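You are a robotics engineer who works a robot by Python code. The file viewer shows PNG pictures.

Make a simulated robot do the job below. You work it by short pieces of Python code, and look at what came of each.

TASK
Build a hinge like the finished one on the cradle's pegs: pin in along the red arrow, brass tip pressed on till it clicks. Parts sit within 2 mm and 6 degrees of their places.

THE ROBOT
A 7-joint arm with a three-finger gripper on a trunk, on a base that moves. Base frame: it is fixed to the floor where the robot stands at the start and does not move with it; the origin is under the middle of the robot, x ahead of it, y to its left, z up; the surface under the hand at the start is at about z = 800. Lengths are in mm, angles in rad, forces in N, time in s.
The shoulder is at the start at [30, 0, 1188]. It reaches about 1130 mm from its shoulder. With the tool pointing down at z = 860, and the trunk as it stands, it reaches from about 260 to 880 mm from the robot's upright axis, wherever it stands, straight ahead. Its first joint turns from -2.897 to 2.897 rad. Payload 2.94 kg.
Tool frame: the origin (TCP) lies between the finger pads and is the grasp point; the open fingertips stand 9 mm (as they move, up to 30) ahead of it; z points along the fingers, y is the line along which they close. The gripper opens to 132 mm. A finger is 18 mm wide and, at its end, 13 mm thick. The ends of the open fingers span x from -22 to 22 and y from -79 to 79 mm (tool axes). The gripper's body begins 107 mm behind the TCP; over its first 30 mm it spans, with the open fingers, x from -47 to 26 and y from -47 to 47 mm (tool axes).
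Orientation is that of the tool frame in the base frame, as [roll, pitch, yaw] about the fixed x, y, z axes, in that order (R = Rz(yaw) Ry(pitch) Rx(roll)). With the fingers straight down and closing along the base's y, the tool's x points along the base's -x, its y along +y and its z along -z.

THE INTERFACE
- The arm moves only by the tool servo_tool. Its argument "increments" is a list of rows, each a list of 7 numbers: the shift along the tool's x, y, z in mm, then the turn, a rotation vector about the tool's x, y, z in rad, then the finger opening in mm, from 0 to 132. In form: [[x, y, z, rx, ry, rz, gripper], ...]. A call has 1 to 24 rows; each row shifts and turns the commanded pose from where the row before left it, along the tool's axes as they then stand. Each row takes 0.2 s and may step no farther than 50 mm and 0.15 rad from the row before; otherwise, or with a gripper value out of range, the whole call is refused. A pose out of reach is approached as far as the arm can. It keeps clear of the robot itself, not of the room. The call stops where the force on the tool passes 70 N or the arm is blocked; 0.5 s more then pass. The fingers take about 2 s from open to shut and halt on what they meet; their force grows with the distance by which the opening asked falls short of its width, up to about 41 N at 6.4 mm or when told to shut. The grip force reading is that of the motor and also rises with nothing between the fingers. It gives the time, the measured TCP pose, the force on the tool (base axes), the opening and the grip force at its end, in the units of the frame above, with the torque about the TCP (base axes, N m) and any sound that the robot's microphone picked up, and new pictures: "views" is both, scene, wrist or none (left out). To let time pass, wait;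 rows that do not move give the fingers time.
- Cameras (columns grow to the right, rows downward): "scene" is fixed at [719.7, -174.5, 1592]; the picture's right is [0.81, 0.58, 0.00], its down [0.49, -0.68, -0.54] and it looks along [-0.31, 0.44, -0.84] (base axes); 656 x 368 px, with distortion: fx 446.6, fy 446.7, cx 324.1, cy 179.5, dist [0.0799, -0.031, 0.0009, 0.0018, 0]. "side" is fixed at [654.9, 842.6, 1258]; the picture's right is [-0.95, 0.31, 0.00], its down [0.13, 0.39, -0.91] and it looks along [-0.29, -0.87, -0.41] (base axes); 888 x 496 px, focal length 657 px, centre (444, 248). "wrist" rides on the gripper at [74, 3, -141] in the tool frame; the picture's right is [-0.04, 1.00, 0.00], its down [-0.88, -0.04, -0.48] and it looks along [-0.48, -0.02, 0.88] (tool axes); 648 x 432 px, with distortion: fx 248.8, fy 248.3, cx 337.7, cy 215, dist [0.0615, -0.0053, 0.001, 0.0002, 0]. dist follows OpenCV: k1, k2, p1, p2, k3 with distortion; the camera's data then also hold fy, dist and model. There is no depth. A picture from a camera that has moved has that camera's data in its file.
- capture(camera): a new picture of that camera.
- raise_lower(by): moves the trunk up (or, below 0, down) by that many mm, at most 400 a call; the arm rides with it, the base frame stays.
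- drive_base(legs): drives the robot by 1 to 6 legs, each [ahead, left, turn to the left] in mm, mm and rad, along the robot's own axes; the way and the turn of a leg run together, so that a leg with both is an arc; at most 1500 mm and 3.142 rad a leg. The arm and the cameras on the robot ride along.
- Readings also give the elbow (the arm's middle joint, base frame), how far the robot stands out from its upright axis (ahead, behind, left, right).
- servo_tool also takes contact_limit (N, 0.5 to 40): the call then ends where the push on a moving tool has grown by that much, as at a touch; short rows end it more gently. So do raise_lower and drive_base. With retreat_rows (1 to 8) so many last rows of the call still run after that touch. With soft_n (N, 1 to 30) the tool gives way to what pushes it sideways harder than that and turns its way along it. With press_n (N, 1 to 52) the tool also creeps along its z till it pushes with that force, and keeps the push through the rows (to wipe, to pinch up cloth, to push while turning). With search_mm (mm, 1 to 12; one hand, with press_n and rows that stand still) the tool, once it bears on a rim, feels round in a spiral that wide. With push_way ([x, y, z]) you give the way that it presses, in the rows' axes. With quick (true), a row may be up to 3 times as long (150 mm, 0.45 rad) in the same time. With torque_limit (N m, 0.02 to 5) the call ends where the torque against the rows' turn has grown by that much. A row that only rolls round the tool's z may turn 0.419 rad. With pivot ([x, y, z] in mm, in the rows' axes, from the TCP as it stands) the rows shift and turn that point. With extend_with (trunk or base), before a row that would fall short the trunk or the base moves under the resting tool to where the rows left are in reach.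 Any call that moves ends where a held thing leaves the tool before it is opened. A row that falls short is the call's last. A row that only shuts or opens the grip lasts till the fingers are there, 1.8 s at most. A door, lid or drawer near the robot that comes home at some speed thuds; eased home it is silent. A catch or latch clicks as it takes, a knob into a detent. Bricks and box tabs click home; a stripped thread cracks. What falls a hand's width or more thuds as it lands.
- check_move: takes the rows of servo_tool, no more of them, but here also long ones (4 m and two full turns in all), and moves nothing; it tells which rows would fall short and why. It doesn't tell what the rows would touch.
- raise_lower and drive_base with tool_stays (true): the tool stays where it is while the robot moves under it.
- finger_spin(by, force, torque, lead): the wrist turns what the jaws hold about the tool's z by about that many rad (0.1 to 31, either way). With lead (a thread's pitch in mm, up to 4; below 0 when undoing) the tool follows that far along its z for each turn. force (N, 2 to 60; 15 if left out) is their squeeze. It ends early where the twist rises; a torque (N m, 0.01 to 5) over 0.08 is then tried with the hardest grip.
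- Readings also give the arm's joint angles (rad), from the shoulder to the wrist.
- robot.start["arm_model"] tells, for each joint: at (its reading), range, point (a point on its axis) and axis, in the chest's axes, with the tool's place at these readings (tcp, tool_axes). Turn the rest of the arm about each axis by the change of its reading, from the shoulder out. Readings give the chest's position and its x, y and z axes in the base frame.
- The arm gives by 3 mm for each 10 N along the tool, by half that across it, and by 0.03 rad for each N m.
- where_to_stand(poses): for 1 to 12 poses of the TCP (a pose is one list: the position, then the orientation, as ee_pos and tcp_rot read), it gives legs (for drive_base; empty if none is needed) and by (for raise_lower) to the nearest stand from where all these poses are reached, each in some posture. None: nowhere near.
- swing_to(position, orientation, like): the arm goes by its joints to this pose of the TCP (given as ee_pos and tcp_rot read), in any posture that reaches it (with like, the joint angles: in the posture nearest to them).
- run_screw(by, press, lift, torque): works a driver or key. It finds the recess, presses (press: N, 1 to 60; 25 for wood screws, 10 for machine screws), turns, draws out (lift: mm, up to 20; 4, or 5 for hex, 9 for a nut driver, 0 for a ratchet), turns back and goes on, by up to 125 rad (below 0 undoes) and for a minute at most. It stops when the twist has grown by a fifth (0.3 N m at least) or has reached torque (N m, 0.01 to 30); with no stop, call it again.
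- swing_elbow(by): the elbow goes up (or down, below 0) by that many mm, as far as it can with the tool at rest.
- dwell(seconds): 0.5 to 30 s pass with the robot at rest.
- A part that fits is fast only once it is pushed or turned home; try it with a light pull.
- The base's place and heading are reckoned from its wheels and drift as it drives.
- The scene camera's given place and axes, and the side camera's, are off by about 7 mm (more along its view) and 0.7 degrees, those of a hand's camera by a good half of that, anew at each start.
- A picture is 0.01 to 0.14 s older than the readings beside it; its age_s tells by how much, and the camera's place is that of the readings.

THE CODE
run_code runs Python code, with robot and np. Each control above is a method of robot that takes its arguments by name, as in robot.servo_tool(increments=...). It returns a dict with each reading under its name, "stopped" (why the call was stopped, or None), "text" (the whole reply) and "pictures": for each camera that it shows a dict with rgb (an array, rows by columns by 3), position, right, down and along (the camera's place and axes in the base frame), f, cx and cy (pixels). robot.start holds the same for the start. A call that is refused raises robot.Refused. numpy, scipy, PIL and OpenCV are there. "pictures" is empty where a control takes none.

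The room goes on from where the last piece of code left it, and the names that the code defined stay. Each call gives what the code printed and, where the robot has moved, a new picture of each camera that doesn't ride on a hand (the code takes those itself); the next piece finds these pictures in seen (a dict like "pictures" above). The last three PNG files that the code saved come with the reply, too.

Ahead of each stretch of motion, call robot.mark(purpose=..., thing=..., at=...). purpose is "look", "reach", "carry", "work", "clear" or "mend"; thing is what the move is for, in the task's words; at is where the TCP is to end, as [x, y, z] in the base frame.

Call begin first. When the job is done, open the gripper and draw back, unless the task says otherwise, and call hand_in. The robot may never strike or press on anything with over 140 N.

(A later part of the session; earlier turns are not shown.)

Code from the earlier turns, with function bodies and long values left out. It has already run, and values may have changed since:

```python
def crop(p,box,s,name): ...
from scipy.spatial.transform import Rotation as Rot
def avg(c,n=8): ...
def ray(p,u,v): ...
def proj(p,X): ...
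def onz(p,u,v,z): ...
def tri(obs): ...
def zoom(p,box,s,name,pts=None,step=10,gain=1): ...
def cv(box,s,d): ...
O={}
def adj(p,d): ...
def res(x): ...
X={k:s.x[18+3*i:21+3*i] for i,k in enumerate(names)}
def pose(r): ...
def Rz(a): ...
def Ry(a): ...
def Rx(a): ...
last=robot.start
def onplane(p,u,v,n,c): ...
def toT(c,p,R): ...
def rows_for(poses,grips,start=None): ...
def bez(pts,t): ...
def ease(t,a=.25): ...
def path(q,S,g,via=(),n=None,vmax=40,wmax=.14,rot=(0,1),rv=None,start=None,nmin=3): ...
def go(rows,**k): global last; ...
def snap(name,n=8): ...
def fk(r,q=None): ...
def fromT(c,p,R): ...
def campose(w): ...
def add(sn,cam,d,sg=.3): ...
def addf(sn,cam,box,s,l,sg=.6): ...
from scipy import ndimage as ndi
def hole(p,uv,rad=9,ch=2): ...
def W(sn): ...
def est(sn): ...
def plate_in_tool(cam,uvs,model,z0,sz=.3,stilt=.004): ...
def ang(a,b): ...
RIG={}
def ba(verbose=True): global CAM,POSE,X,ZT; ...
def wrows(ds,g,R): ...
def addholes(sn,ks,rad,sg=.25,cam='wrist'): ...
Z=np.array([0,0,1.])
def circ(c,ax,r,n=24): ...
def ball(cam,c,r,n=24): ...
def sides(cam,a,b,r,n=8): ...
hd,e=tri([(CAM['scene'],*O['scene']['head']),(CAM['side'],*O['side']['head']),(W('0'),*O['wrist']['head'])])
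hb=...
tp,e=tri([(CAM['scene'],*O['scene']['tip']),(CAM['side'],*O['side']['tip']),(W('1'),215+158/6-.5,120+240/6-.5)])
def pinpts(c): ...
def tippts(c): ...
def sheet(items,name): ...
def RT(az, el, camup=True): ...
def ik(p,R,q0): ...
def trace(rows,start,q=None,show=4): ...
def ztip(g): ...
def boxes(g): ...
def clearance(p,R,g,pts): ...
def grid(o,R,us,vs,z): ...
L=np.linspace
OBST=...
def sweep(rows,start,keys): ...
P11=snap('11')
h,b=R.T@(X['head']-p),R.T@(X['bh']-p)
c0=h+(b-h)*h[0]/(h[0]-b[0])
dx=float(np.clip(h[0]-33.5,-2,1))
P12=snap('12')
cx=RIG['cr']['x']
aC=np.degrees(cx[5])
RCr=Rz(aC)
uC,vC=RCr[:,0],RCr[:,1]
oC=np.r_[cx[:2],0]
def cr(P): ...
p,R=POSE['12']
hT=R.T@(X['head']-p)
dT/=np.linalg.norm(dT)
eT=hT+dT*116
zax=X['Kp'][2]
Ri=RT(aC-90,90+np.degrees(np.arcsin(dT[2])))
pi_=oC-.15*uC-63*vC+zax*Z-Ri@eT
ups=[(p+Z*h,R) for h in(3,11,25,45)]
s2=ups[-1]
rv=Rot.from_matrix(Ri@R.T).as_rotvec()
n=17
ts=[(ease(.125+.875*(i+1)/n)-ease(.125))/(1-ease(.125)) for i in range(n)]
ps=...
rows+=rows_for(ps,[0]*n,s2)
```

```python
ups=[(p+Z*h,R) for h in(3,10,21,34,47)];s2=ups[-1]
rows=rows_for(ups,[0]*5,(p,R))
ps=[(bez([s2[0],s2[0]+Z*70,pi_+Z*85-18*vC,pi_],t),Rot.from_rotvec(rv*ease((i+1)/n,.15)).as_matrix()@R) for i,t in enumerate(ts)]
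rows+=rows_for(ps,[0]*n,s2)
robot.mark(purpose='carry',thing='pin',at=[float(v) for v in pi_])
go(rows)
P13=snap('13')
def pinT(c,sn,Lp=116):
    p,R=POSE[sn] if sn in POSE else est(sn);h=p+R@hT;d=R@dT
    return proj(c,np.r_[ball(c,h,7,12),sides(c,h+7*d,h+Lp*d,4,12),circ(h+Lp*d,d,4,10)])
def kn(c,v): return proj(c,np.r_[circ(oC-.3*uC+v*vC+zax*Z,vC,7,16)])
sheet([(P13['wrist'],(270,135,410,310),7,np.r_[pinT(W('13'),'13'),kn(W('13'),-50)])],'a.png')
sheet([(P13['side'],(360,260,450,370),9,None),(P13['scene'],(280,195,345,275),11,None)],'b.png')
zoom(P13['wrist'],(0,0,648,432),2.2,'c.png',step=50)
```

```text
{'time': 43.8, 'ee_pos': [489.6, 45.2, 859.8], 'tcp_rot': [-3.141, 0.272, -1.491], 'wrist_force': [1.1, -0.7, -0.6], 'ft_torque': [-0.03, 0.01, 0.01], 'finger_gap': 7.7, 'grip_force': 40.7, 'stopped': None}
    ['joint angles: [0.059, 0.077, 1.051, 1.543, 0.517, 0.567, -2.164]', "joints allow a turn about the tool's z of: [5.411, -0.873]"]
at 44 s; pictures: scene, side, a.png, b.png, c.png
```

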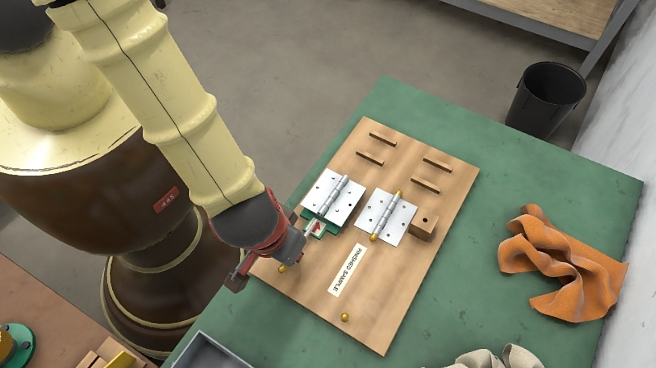

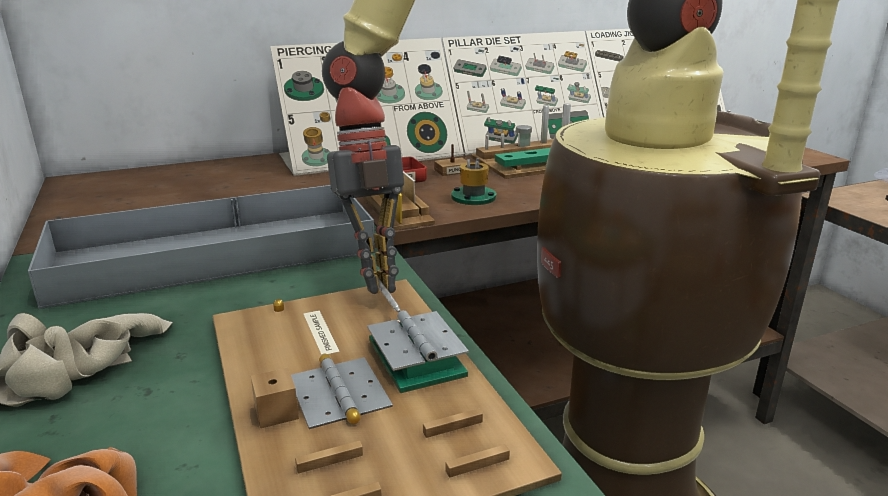

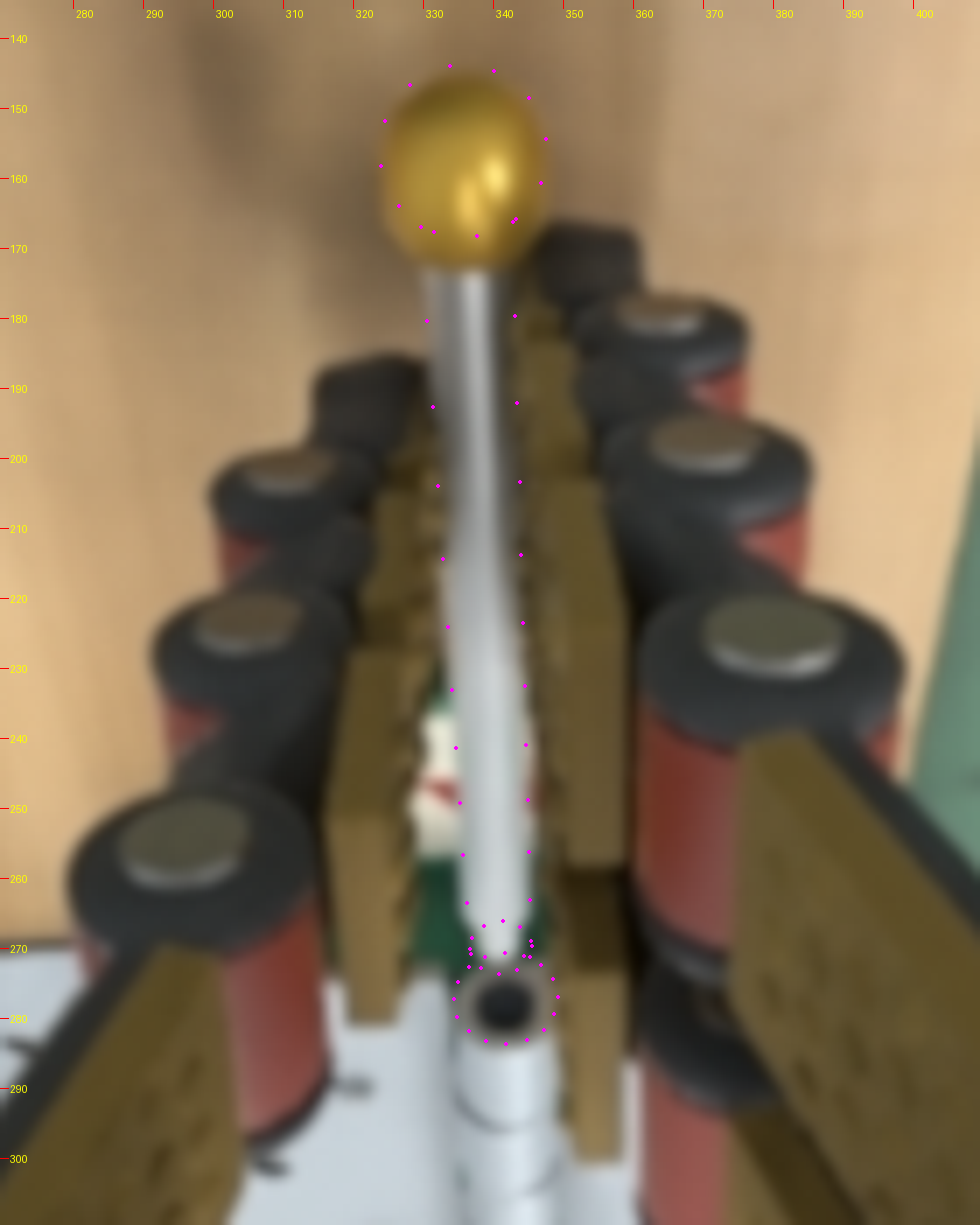

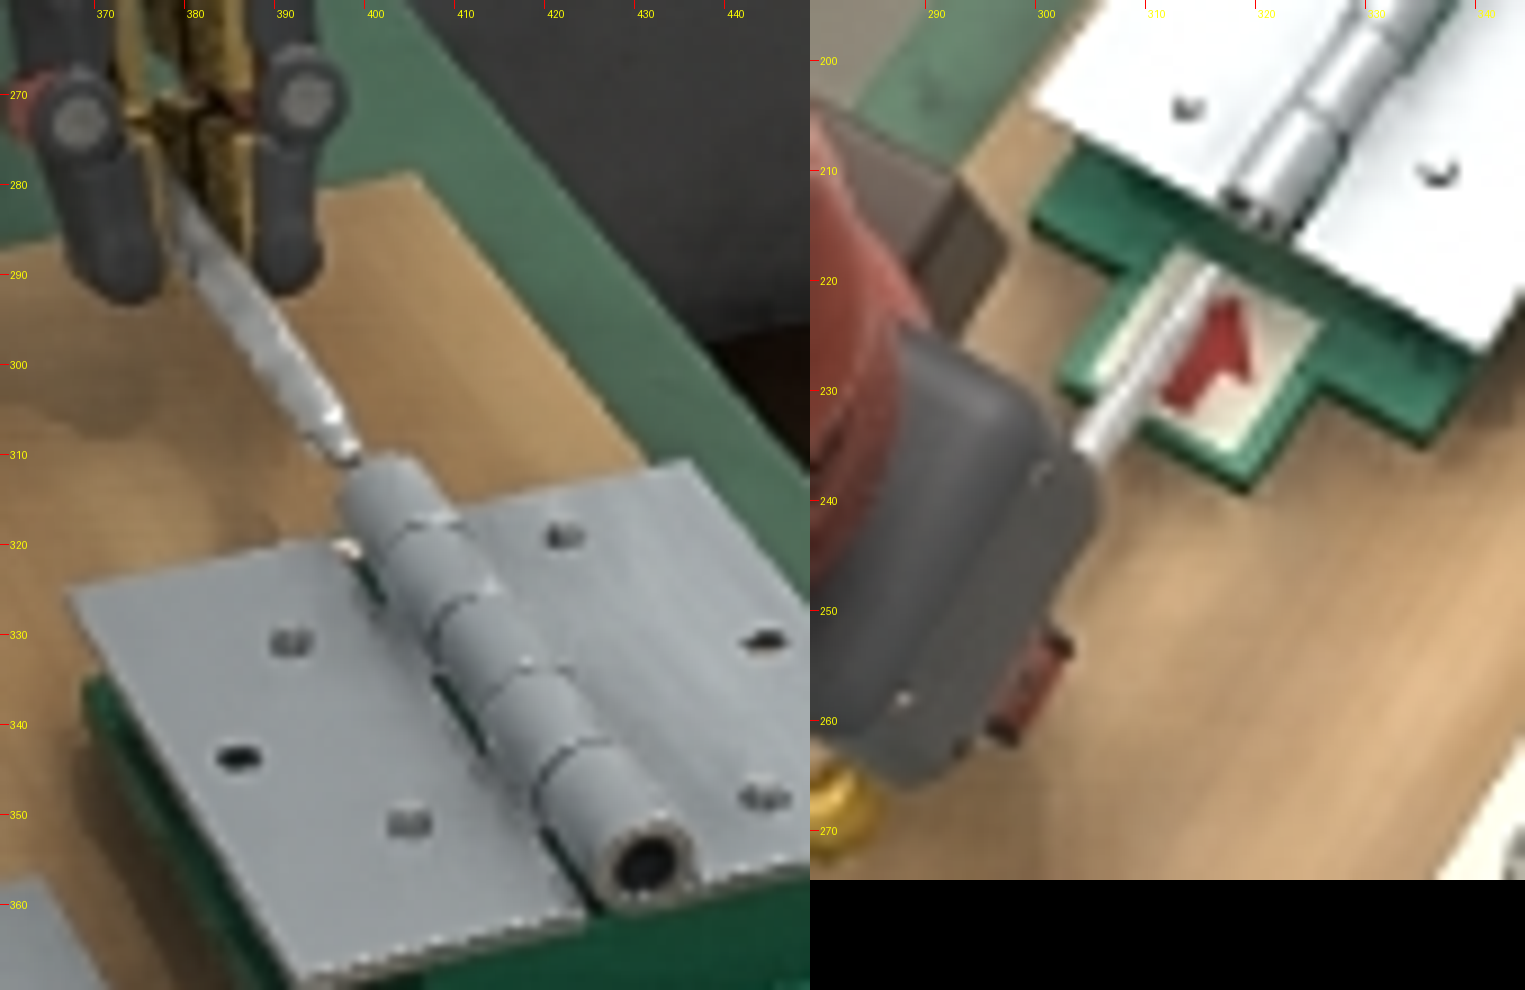

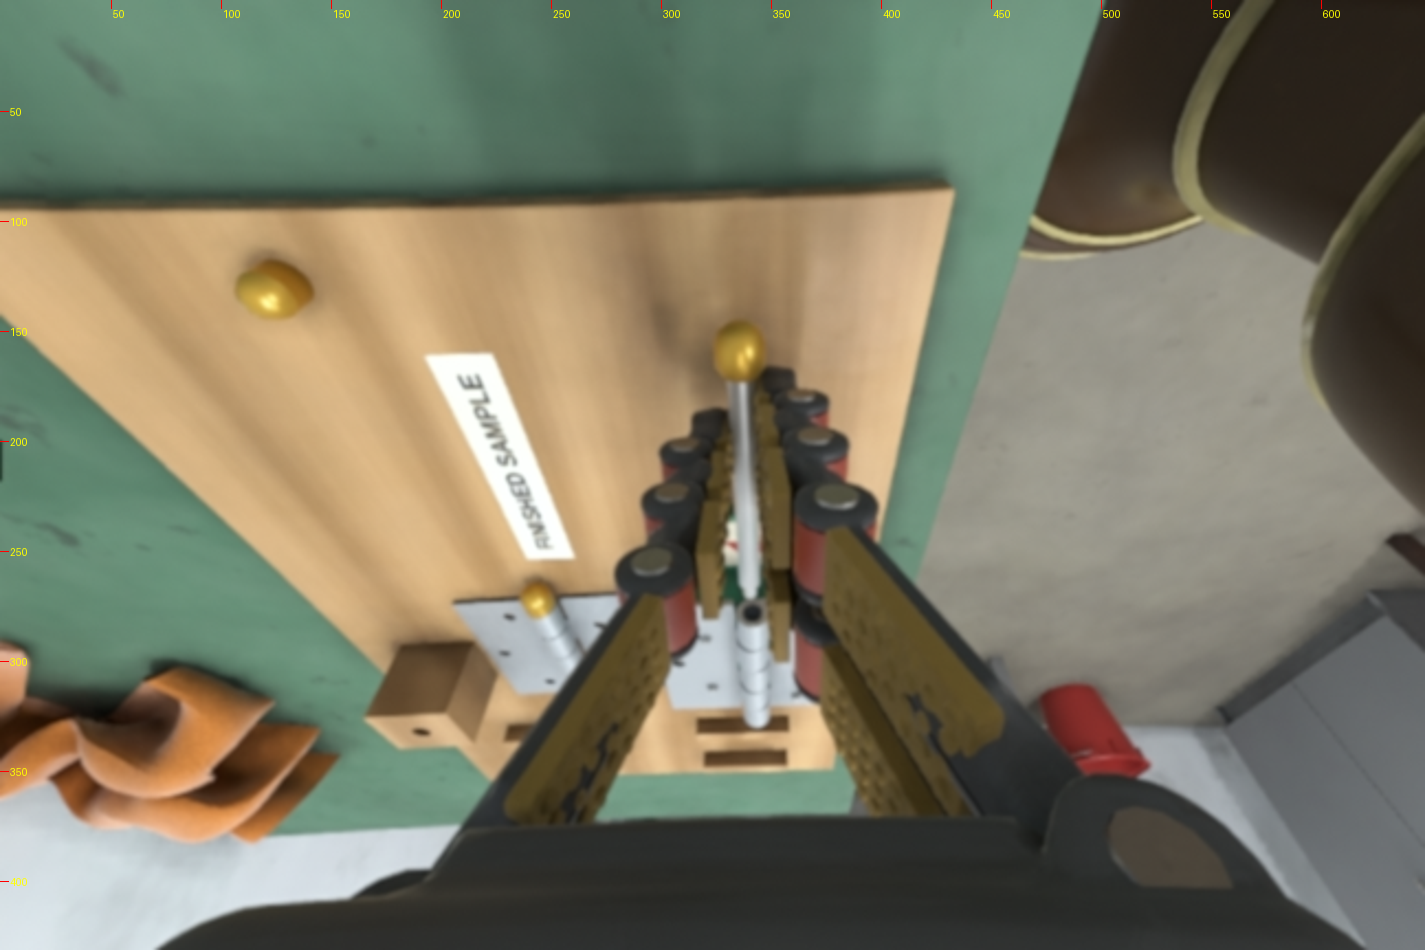

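```python
X['Kn']=oC-50*vC+zax*Z
add('13','wrist',{'Kn':(270+504/7-.5,135+1006/7-.5)},.25);add('13','scene',{'Kn':(280+(1259-810)/11-.5,195+213/11-.5)},.8)
add('13','side',{'Kn':(360+391/9-.5,260+497/9-.5)},.6)
addholes('13',('Sfn','Sfm','Sfp'),5);addholes('13',['bh'],7);addholes('13',['B2m','A1m'],5,cam='side');addholes('13',['bh'],7,cam='side')
add('13','wrist',{'tip':(121.2,131.5)},.8)
ba(False)
cx=RIG['cr']['x'];aC=np.degrees(cx[5]);RCr=Rz(aC);uC,vC=RCr[:,0],RCr[:,1];oC=np.r_[cx[:2],0]
for k in('Kp','Km','Kn','A1m','B2m'):print(k,cr(X[k]))
zax=X['Kp'][2]
p,R=POSE['13'];print(p,cr(p+R@hT),cr(p+R@eT))
def edgemid(img,a,nrm,half,f):
    t=np.arange(-half,half,.05);P=a+t[:,None]*nrm
    g=ndi.map_coordinates(f(img.astype(float)),[P[:,1],P[:,0]],order=3);d=np.abs(np.gradient(ndi.gaussian_filter1d(g,8)))
    m=len(t)//2;i=np.argmax(d[:m-30]);j=m+30+np.argmax(d[m+30:]);return (t[i]+t[j])/2,t[j]-t[i]
ax=lambda v:oC-.3*uC+v*vC+zax*Z
for cam,img,vs,half,f in((CAM['side'],P13['side'],(-110,-104,-98,-92,-86,-80,-76),5,lambda a:a[...,2]),(W('13'),P13['wrist'],(-88,-85,-82,-79,-76),6.5,lambda a:a[...,0])):
    for v in vs:
        a,b=proj(cam,[ax(v),ax(v+5)]);d=(b-a)/np.linalg.norm(b-a);nr=np.array([d[1],-d[0]])
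        print(v,np.round(edgemid(img['rgb'],a,nr,half,f),2),'per mm u,z',((proj(cam,[ax(v)+uC,ax(v)+Z])-a)@nr).round(2))
def ideal(c): return proj(c,np.r_[sides(c,ax(-125),ax(-72),3.9,8),sides(c,ax(-50),ax(50),7,14),circ(ax(-50),vC,7,14),circ(ax(50),vC,7,14)])
sheet([(P13['side'],(372,278,445,368),12,ideal(CAM['side'])),(P13['wrist'],(320,240,360,332),12,ideal(W('13')))],'a.png')
```

```text
Sfn [-0.381  0.984] Sfm [-0.475  0.998] Sfp [-0.538  0.776] 
bh [-0.585  1.181] 
B2m [ 0.027 -0.012] A1m [ 0.269 -0.035] 
bh [0.258 0.059] 
Kp [ -0.405  50.116 842.167]
Km [ -0.543  10.112 842.622]
Kn [ -0.426 -49.077 841.992]
A1m [-37.429   0.278 837.899]
B2m [ 37.099   0.145 837.621]
[489.059  44.731 858.17 ] [  -0.327 -178.767  841.768] [ -0.305 -62.767 842.015]
-110 [-0.1  5.7] per mm u,z [-0.66  0.36]
-104 [-0.28  5.85] per mm u,z [-0.66  0.37]
-98 [-0.23  5.25] per mm u,z [-0.67  0.37]
-92 [-0.35  5.8 ] per mm u,z [-0.67  0.37]
-86 [-0.2  5.2] per mm u,z [-0.67  0.37]
-80 [-0.13  5.35] per mm u,z [-0.68  0.37]
-76 [-0.38  5.45] per mm u,z [-0.68  0.38]
-88 [1.52 8.05] per mm u,z [-1.19 -0.03]
-85 [1.57 7.75] per mm u,z [-1.18 -0.03]
-82 [-0.28  9.95] per mm u,z [-1.17 -0.02]
-79 [-0.48  9.85] per mm u,z [-1.16 -0.02]
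-76 [-0.53  9.65] per mm u,z [-1.15 -0.02]
at 44 s; pictures: a.png
```

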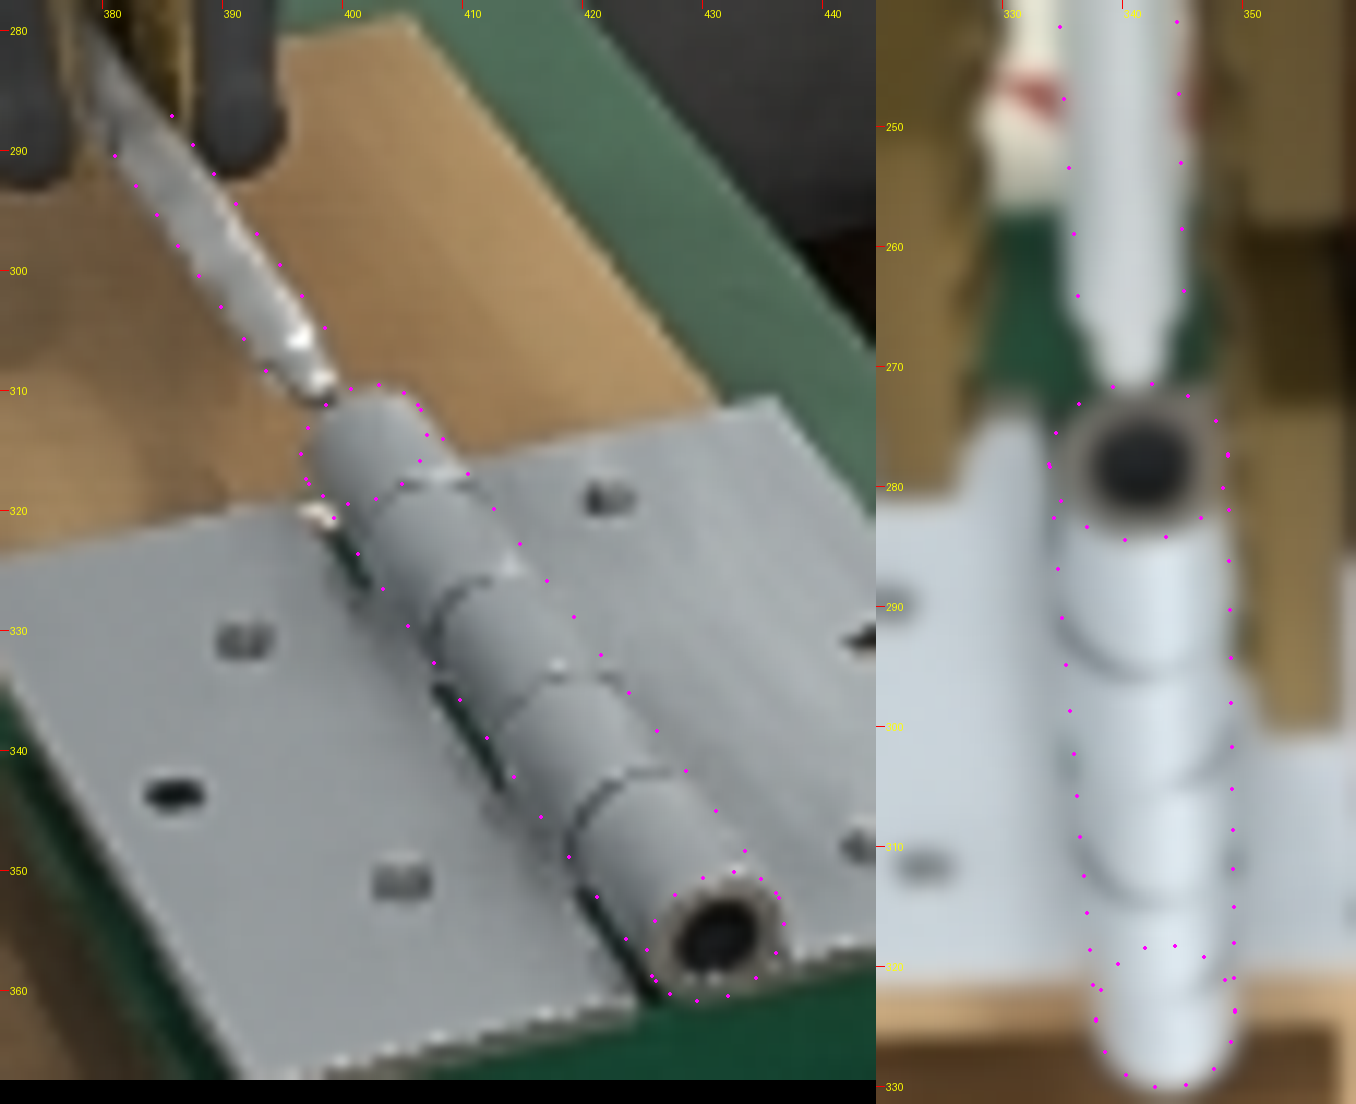

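```python
p,R=POSE['13']
robot.mark(purpose='work',thing='pin',at=[float(v) for v in p+65*vC])
ds=[2*vC-.15*uC,4*vC-.15*uC,4*vC-.1*uC]+[3*vC]*5+[4*vC]*9+[2.5*vC,1.5*vC]
go(wrows(ds,0,R),contact_limit=9)
P14=snap('14');print(cr(est('14')[0]),cr(p))
sheet([(P14['side'],(360,278,475,378),8,None),(P14['wrist'],(300,200,380,320),7,None)],'a.png')
```

```text
{'time': 47.9, 'ee_pos': [483.9, 110.6, 858.0], 'tcp_rot': [-3.141, 0.272, -1.491], 'wrist_force': [0.6, -0.6, 1.7], 'ft_torque': [0.04, 0.01, 0.01], 'finger_gap': 7.7, 'grip_force': 41.0, 'stopped': None}
    ['joint angles: [-0.082, 0.068, 1.052, 1.557, 0.56, 0.529, -2.066]', "joints allow a turn about the tool's z of: [5.411, -1.047]"]
[ -0.509 -82.719 857.907] [  -0.345 -148.222  858.17 ]
at 48 s; pictures: scene, side, a.png
```

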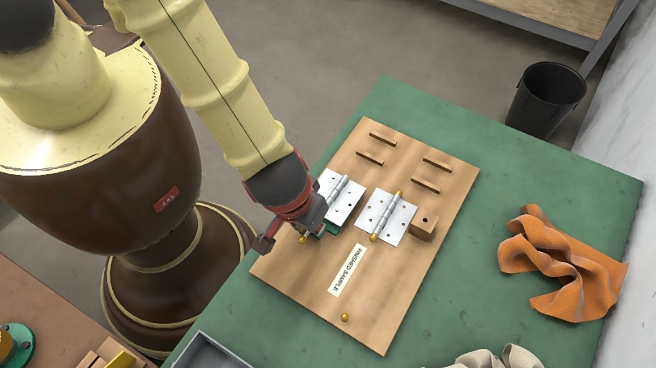

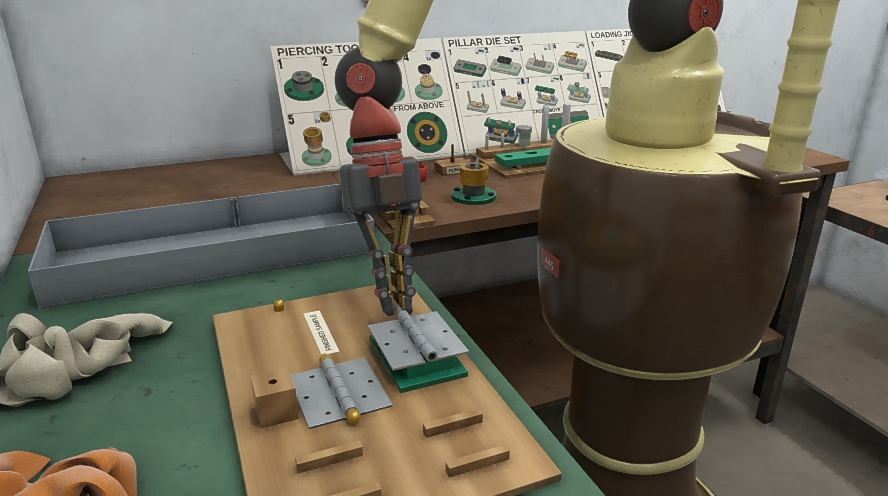

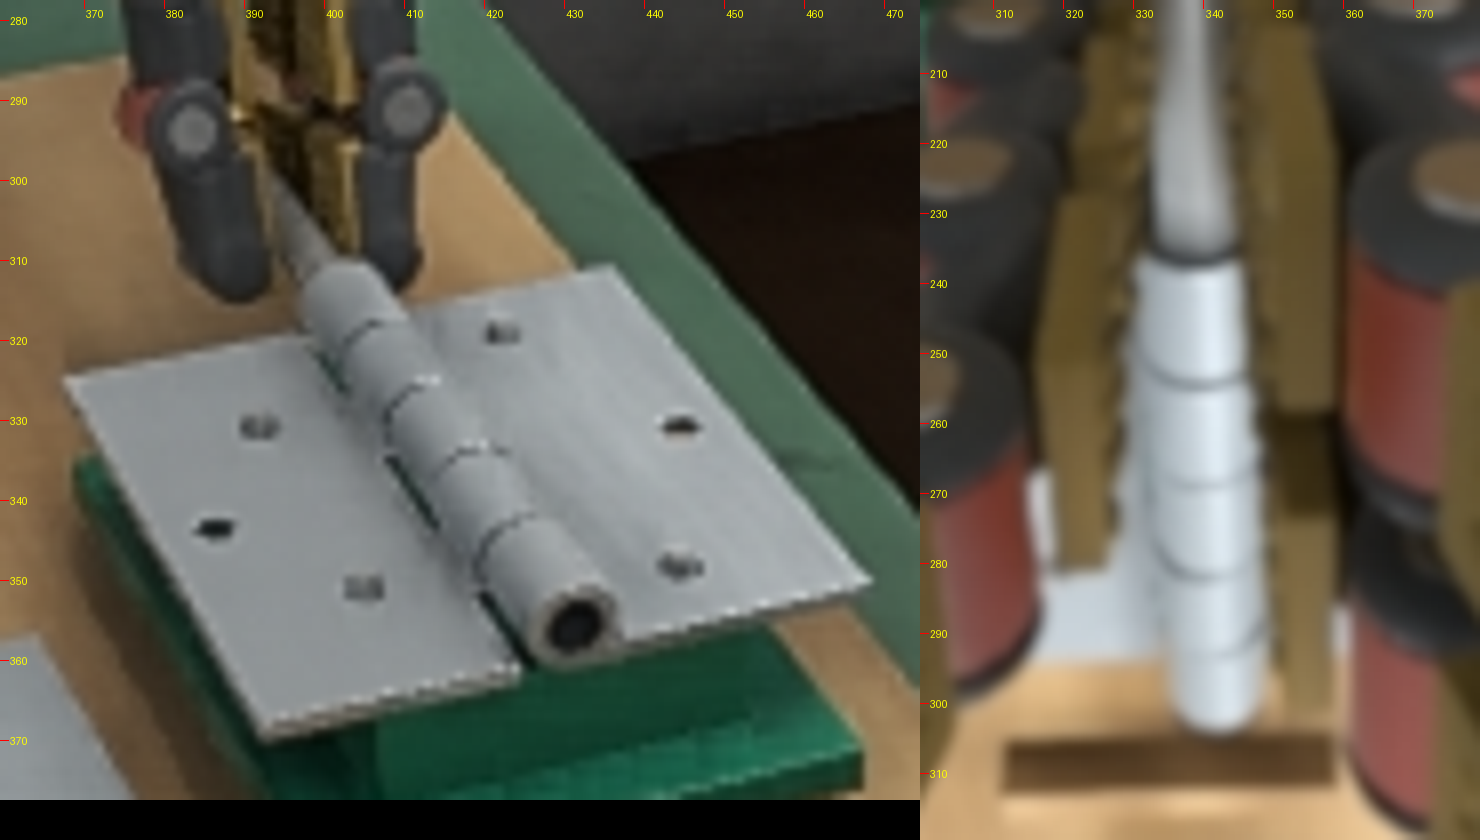

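```python
p,R=est('14');R=POSE['13'][1]
Rp=RT(aC-90,90);pp=oC+6.0*uC-147*vC+862.5*Z
rows=path(pp,Rp,18,via=[p+30*Z-12*vC,pp+45*Z-8*vC],start=(p,R),n=9)
for r in rows[4:]:r[6]=0
OBST['pin']=np.r_[circ(ax(-113),vC,7),circ(ax(-107),vC,7),circ(ax(-117),vC,5.5),[ax(-120)],np.concatenate([circ(ax(v),vC,4,8) for v in L(-105,-50,12)])]
sweep(rows,(p,R),['pin','hinge','base'])
robot.mark(purpose='clear',thing='pin',at=[float(v) for v in p])
go([[0,0,0,0,0,0,18]])
robot.mark(purpose='reach',thing="pin's head",at=[float(v) for v in pp])
go(rows)
P15=snap('15');print(cr(est('15')[0]),cr(pp))
sheet([(P15['side'],(350,260,450,370),8,None),(P15['wrist'],(300,160,400,310),6,None)],'a.png')
zoom(P15['scene'],(270,170,370,280),9,'b.png')
```

```text
0 [483.9 108.7 860.8] 18.0 {'pin': 5.1, 'hinge': 6.0, 'base': 11.3}
1 [484.6 103.1 869.1] 18.0 {'pin': 2.1, 'hinge': 11.9, 'base': 21.0}
2 [486.4  91.5 879.3] 18.0 {'pin': 2.5, 'hinge': 24.7, 'base': 33.7}
3 [488.8  77.7 886.4] 18.0 {'pin': 9.0, 'hinge': 40.5, 'base': 42.7}
4 [491.3  64.1 889. ] 0 {'pin': 13.7, 'hinge': 55.7, 'base': 49.1}
5 [493.5  53.  886.2] 0 {'pin': 11.5, 'hinge': 67.1, 'base': 51.2}
6 [495.   46.5 877. ] 0 {'pin': 7.3, 'hinge': 73.8, 'base': 48.4}
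7 [495.3  45.9 866.7] 0 {'pin': 5.4, 'hinge': 74.1, 'base': 43.1}
8 [495.3  46.4 862.5] 0 {'pin': 5.0, 'hinge': 72.7, 'base': 40.7}
{'time': 48.7, 'ee_pos': [483.2, 110.2, 857.4], 'tcp_rot': [3.141, 0.272, -1.491], 'wrist_force': [-0.2, 0.3, -0.3], 'ft_torque': [0.0, -0.01, 0.02], 'finger_gap': 18.5, 'grip_force': 0.1, 'stopped': None}
    ['mean force: [0.09, -0.42, 0.45]', 'joint angles: [-0.082, 0.07, 1.052, 1.555, 0.559, 0.529, -2.065]', "joints allow a turn about the tool's z of: [5.411, -1.047]"]
{'time': 50.9, 'ee_pos': [495.6, 45.5, 862.5], 'tcp_rot': [-3.141, -0.002, -1.489], 'wrist_force': [-0.5, 0.0, -0.3], 'ft_torque': [-0.02, -0.01, -0.01], 'finger_gap': 0.0, 'grip_force': 31.5, 'stopped': None}
    ['joint angles: [-0.099, 0.105, 0.953, 1.614, -0.003, 0.464, -1.55]', "joints allow a turn about the tool's z of: [4.538, -1.396]"]
[   6.363 -147.735  862.033] [   6.  -147.   862.5]
at 51 s; pictures: scene, side, a.png, b.png
```

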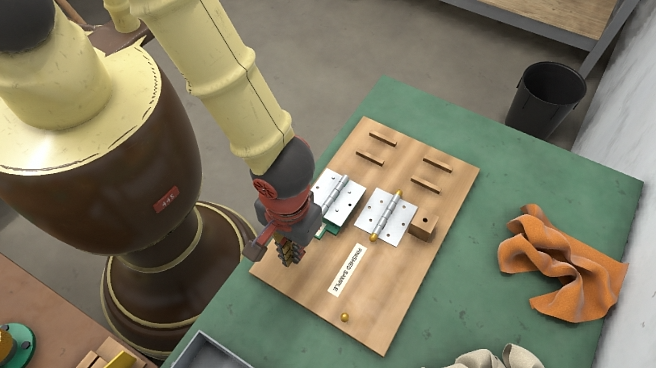

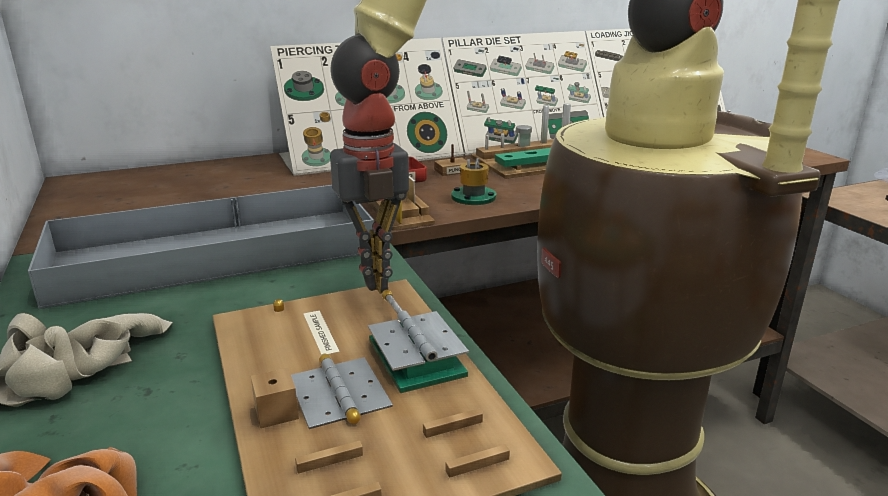

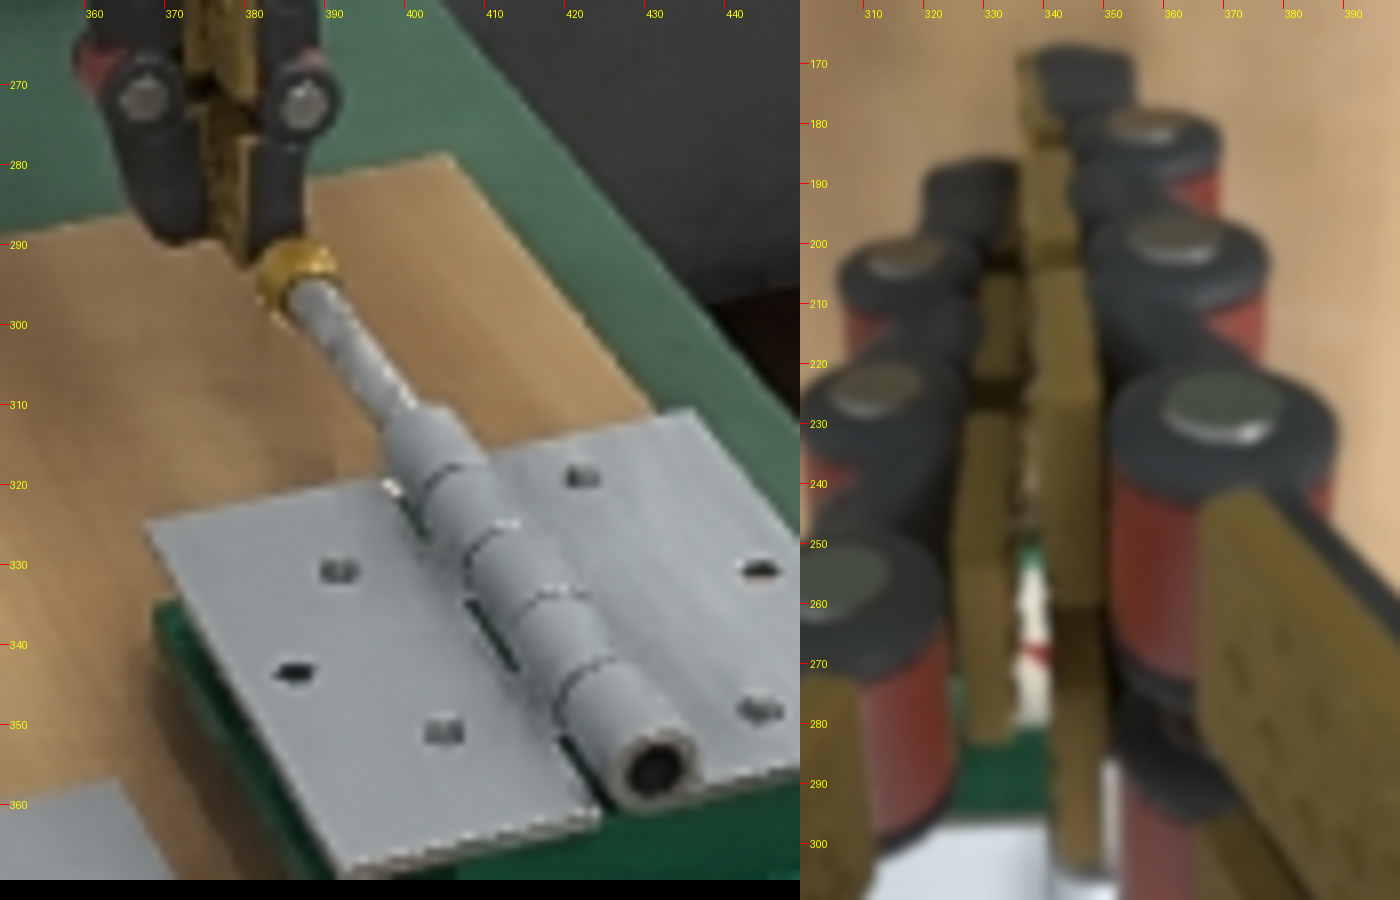

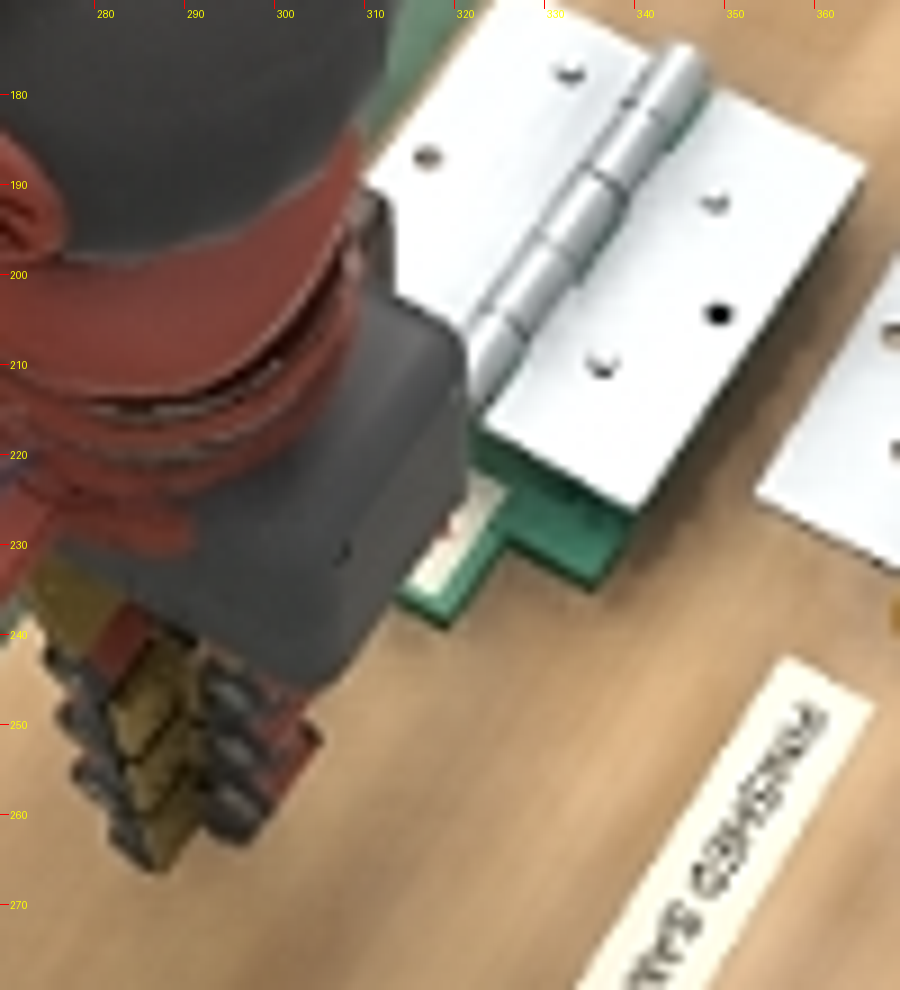

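```python
p,R=est('15')
robot.mark(purpose='work',thing='pin',at=[float(v) for v in p+62*vC])
ds=[2*vC-.4*uC,4*vC-.3*uC]+[4.8*vC]*9+[3.5*vC,2.5*vC]+[1.2*vC]*10
go(wrows(ds,0,R),contact_limit=20)
P16=snap('16');print(cr(est('16')[0]))
sheet([(P16['side'],(360,270,475,378),10,None)],'a.png')
```

```text
{'time': 56.0, 'ee_pos': [489.0, 111.4, 863.5], 'tcp_rot': [-3.139, -0.005, -1.492], 'wrist_force': [2.1, -6.3, 0.5], 'ft_torque': [-0.12, -0.04, 0.0], 'finger_gap': 0.0, 'grip_force': 31.3, 'stopped': None}
    ['joint angles: [-0.243, 0.115, 0.946, 1.606, -0.012, 0.471, -1.396]', "joints allow a turn about the tool's z of: [4.363, -1.571]"]
[  5.251 -81.434 862.43 ]
at 56 s; pictures: scene, side, a.png
```

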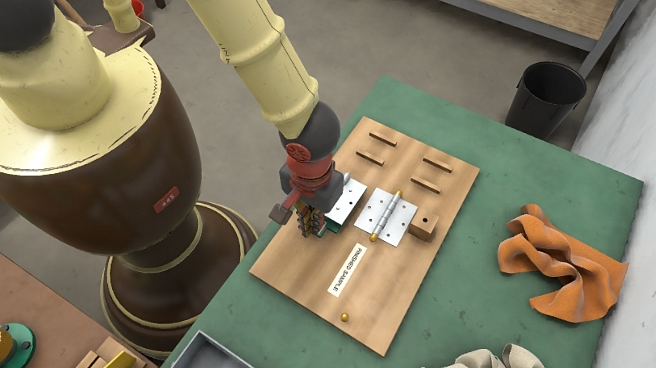

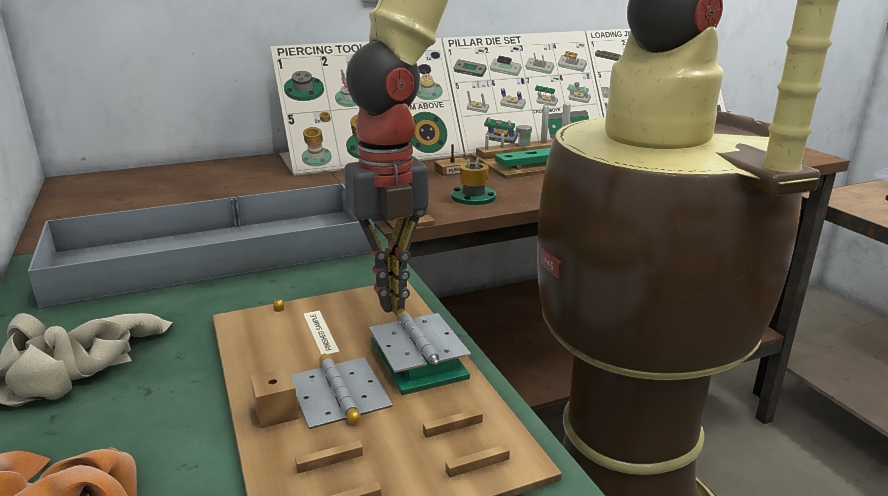

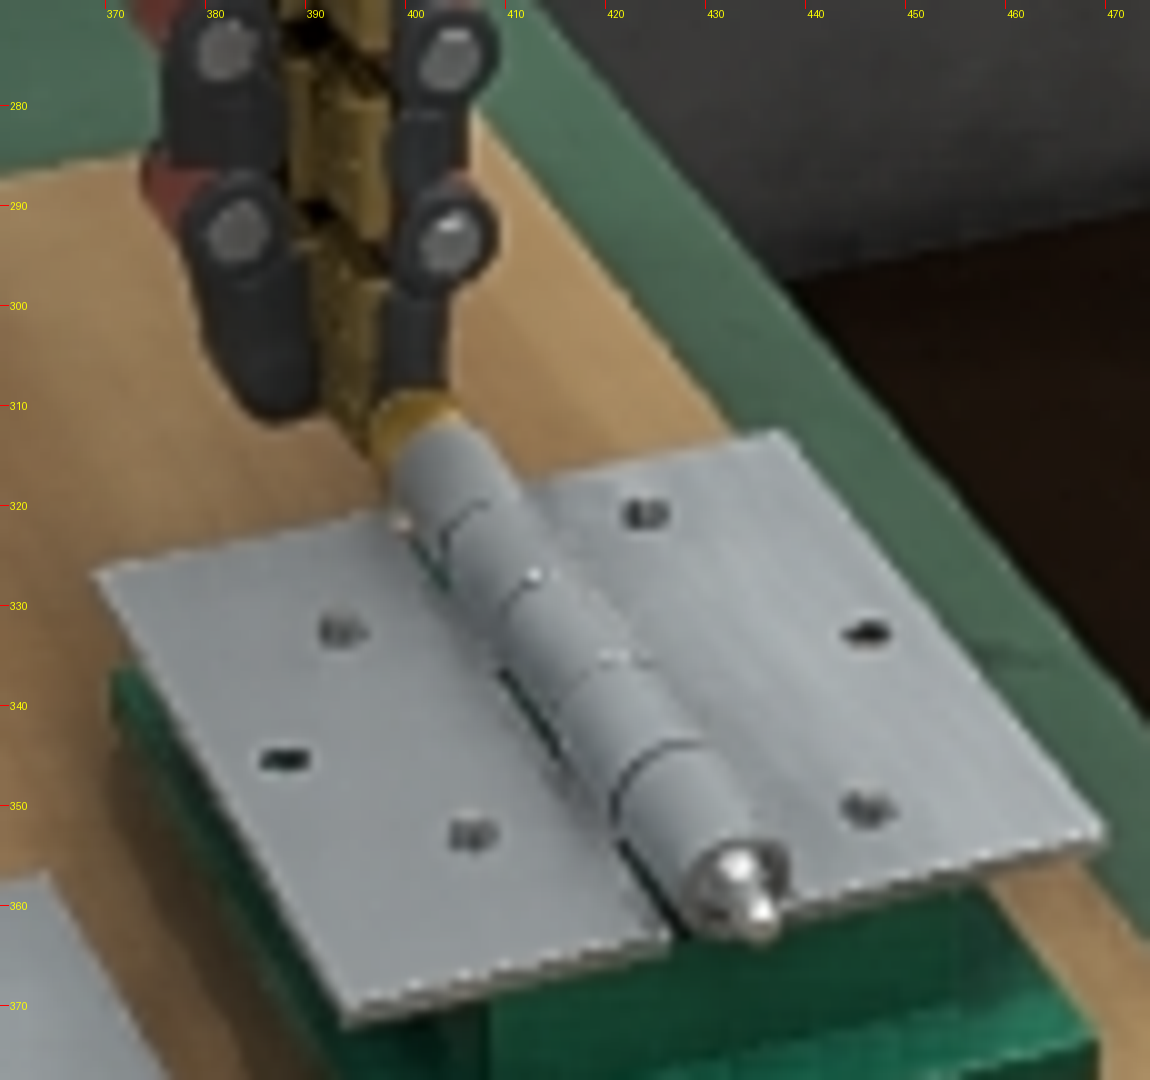

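```python
print(last['text'])
for k,u in(('A1m',(446.2,332.8)),('B2m',(387.9,345.4))):
    a=hole(P16['side'],u,5);print(k,cr(onz(CAM['side'],*a,X[k][2]))-cr(X[k]))
for k in('Snm','Sfp'):print(hole(P16['side'],proj(CAM['side'],X[k])[0],5)-hole(P15['side'],proj(CAM['side'],X[k])[0],5))
sheet([(P15['side'],(360,300,480,400),6,None),(P16['side'],(360,300,480,400),6,None)],'a.png')
d=np.abs(P16['side']['rgb'].astype(int)-P15['side']['rgb']).clip(0,63)*4
zoom({'rgb':d.astype(np.uint8)},(200,260,580,496),3.5,'b.png',step=50)
zoom(P16['wrist'],(0,0,648,432),2.2,'c.png',step=50)
```

```text
time: 56.0
ee_pos: [489.0, 111.4, 863.5]
tcp_rot: [-3.139, -0.005, -1.492]
wrist_force: [2.1, -6.3, 0.5]
ft_torque: [-0.12, -0.04, 0.0]
finger_gap: 0.0
grip_force: 31.3
joint angles: [-0.243, 0.115, 0.946, 1.606, -0.012, 0.471, -1.396]
elbow: [264.6, 56.4, 1485.2]
joints allow a turn about the tool's z of: [4.363, -1.571]
trunk travel left (down, up): [-251.0, 289.0]
robot x, y, heading: [0.9, -1.4, -0.002]
stands out: [548.0, 270.0, 275.0, 270.0]
chest position: [5.6, 1.4, 1185.8]
chest axes: [[1.0, 0.0, -0.0043], [0.0, 1.0, -0.0009], [0.0043, 0.0009, 1.0]]
A1m [-0.315  5.242  0.   ]
B2m [-0.998  4.353  0.   ]
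[-0.003  0.042]
[-0.023  0.024]
at 56 s; pictures: a.png, b.png, c.png
```

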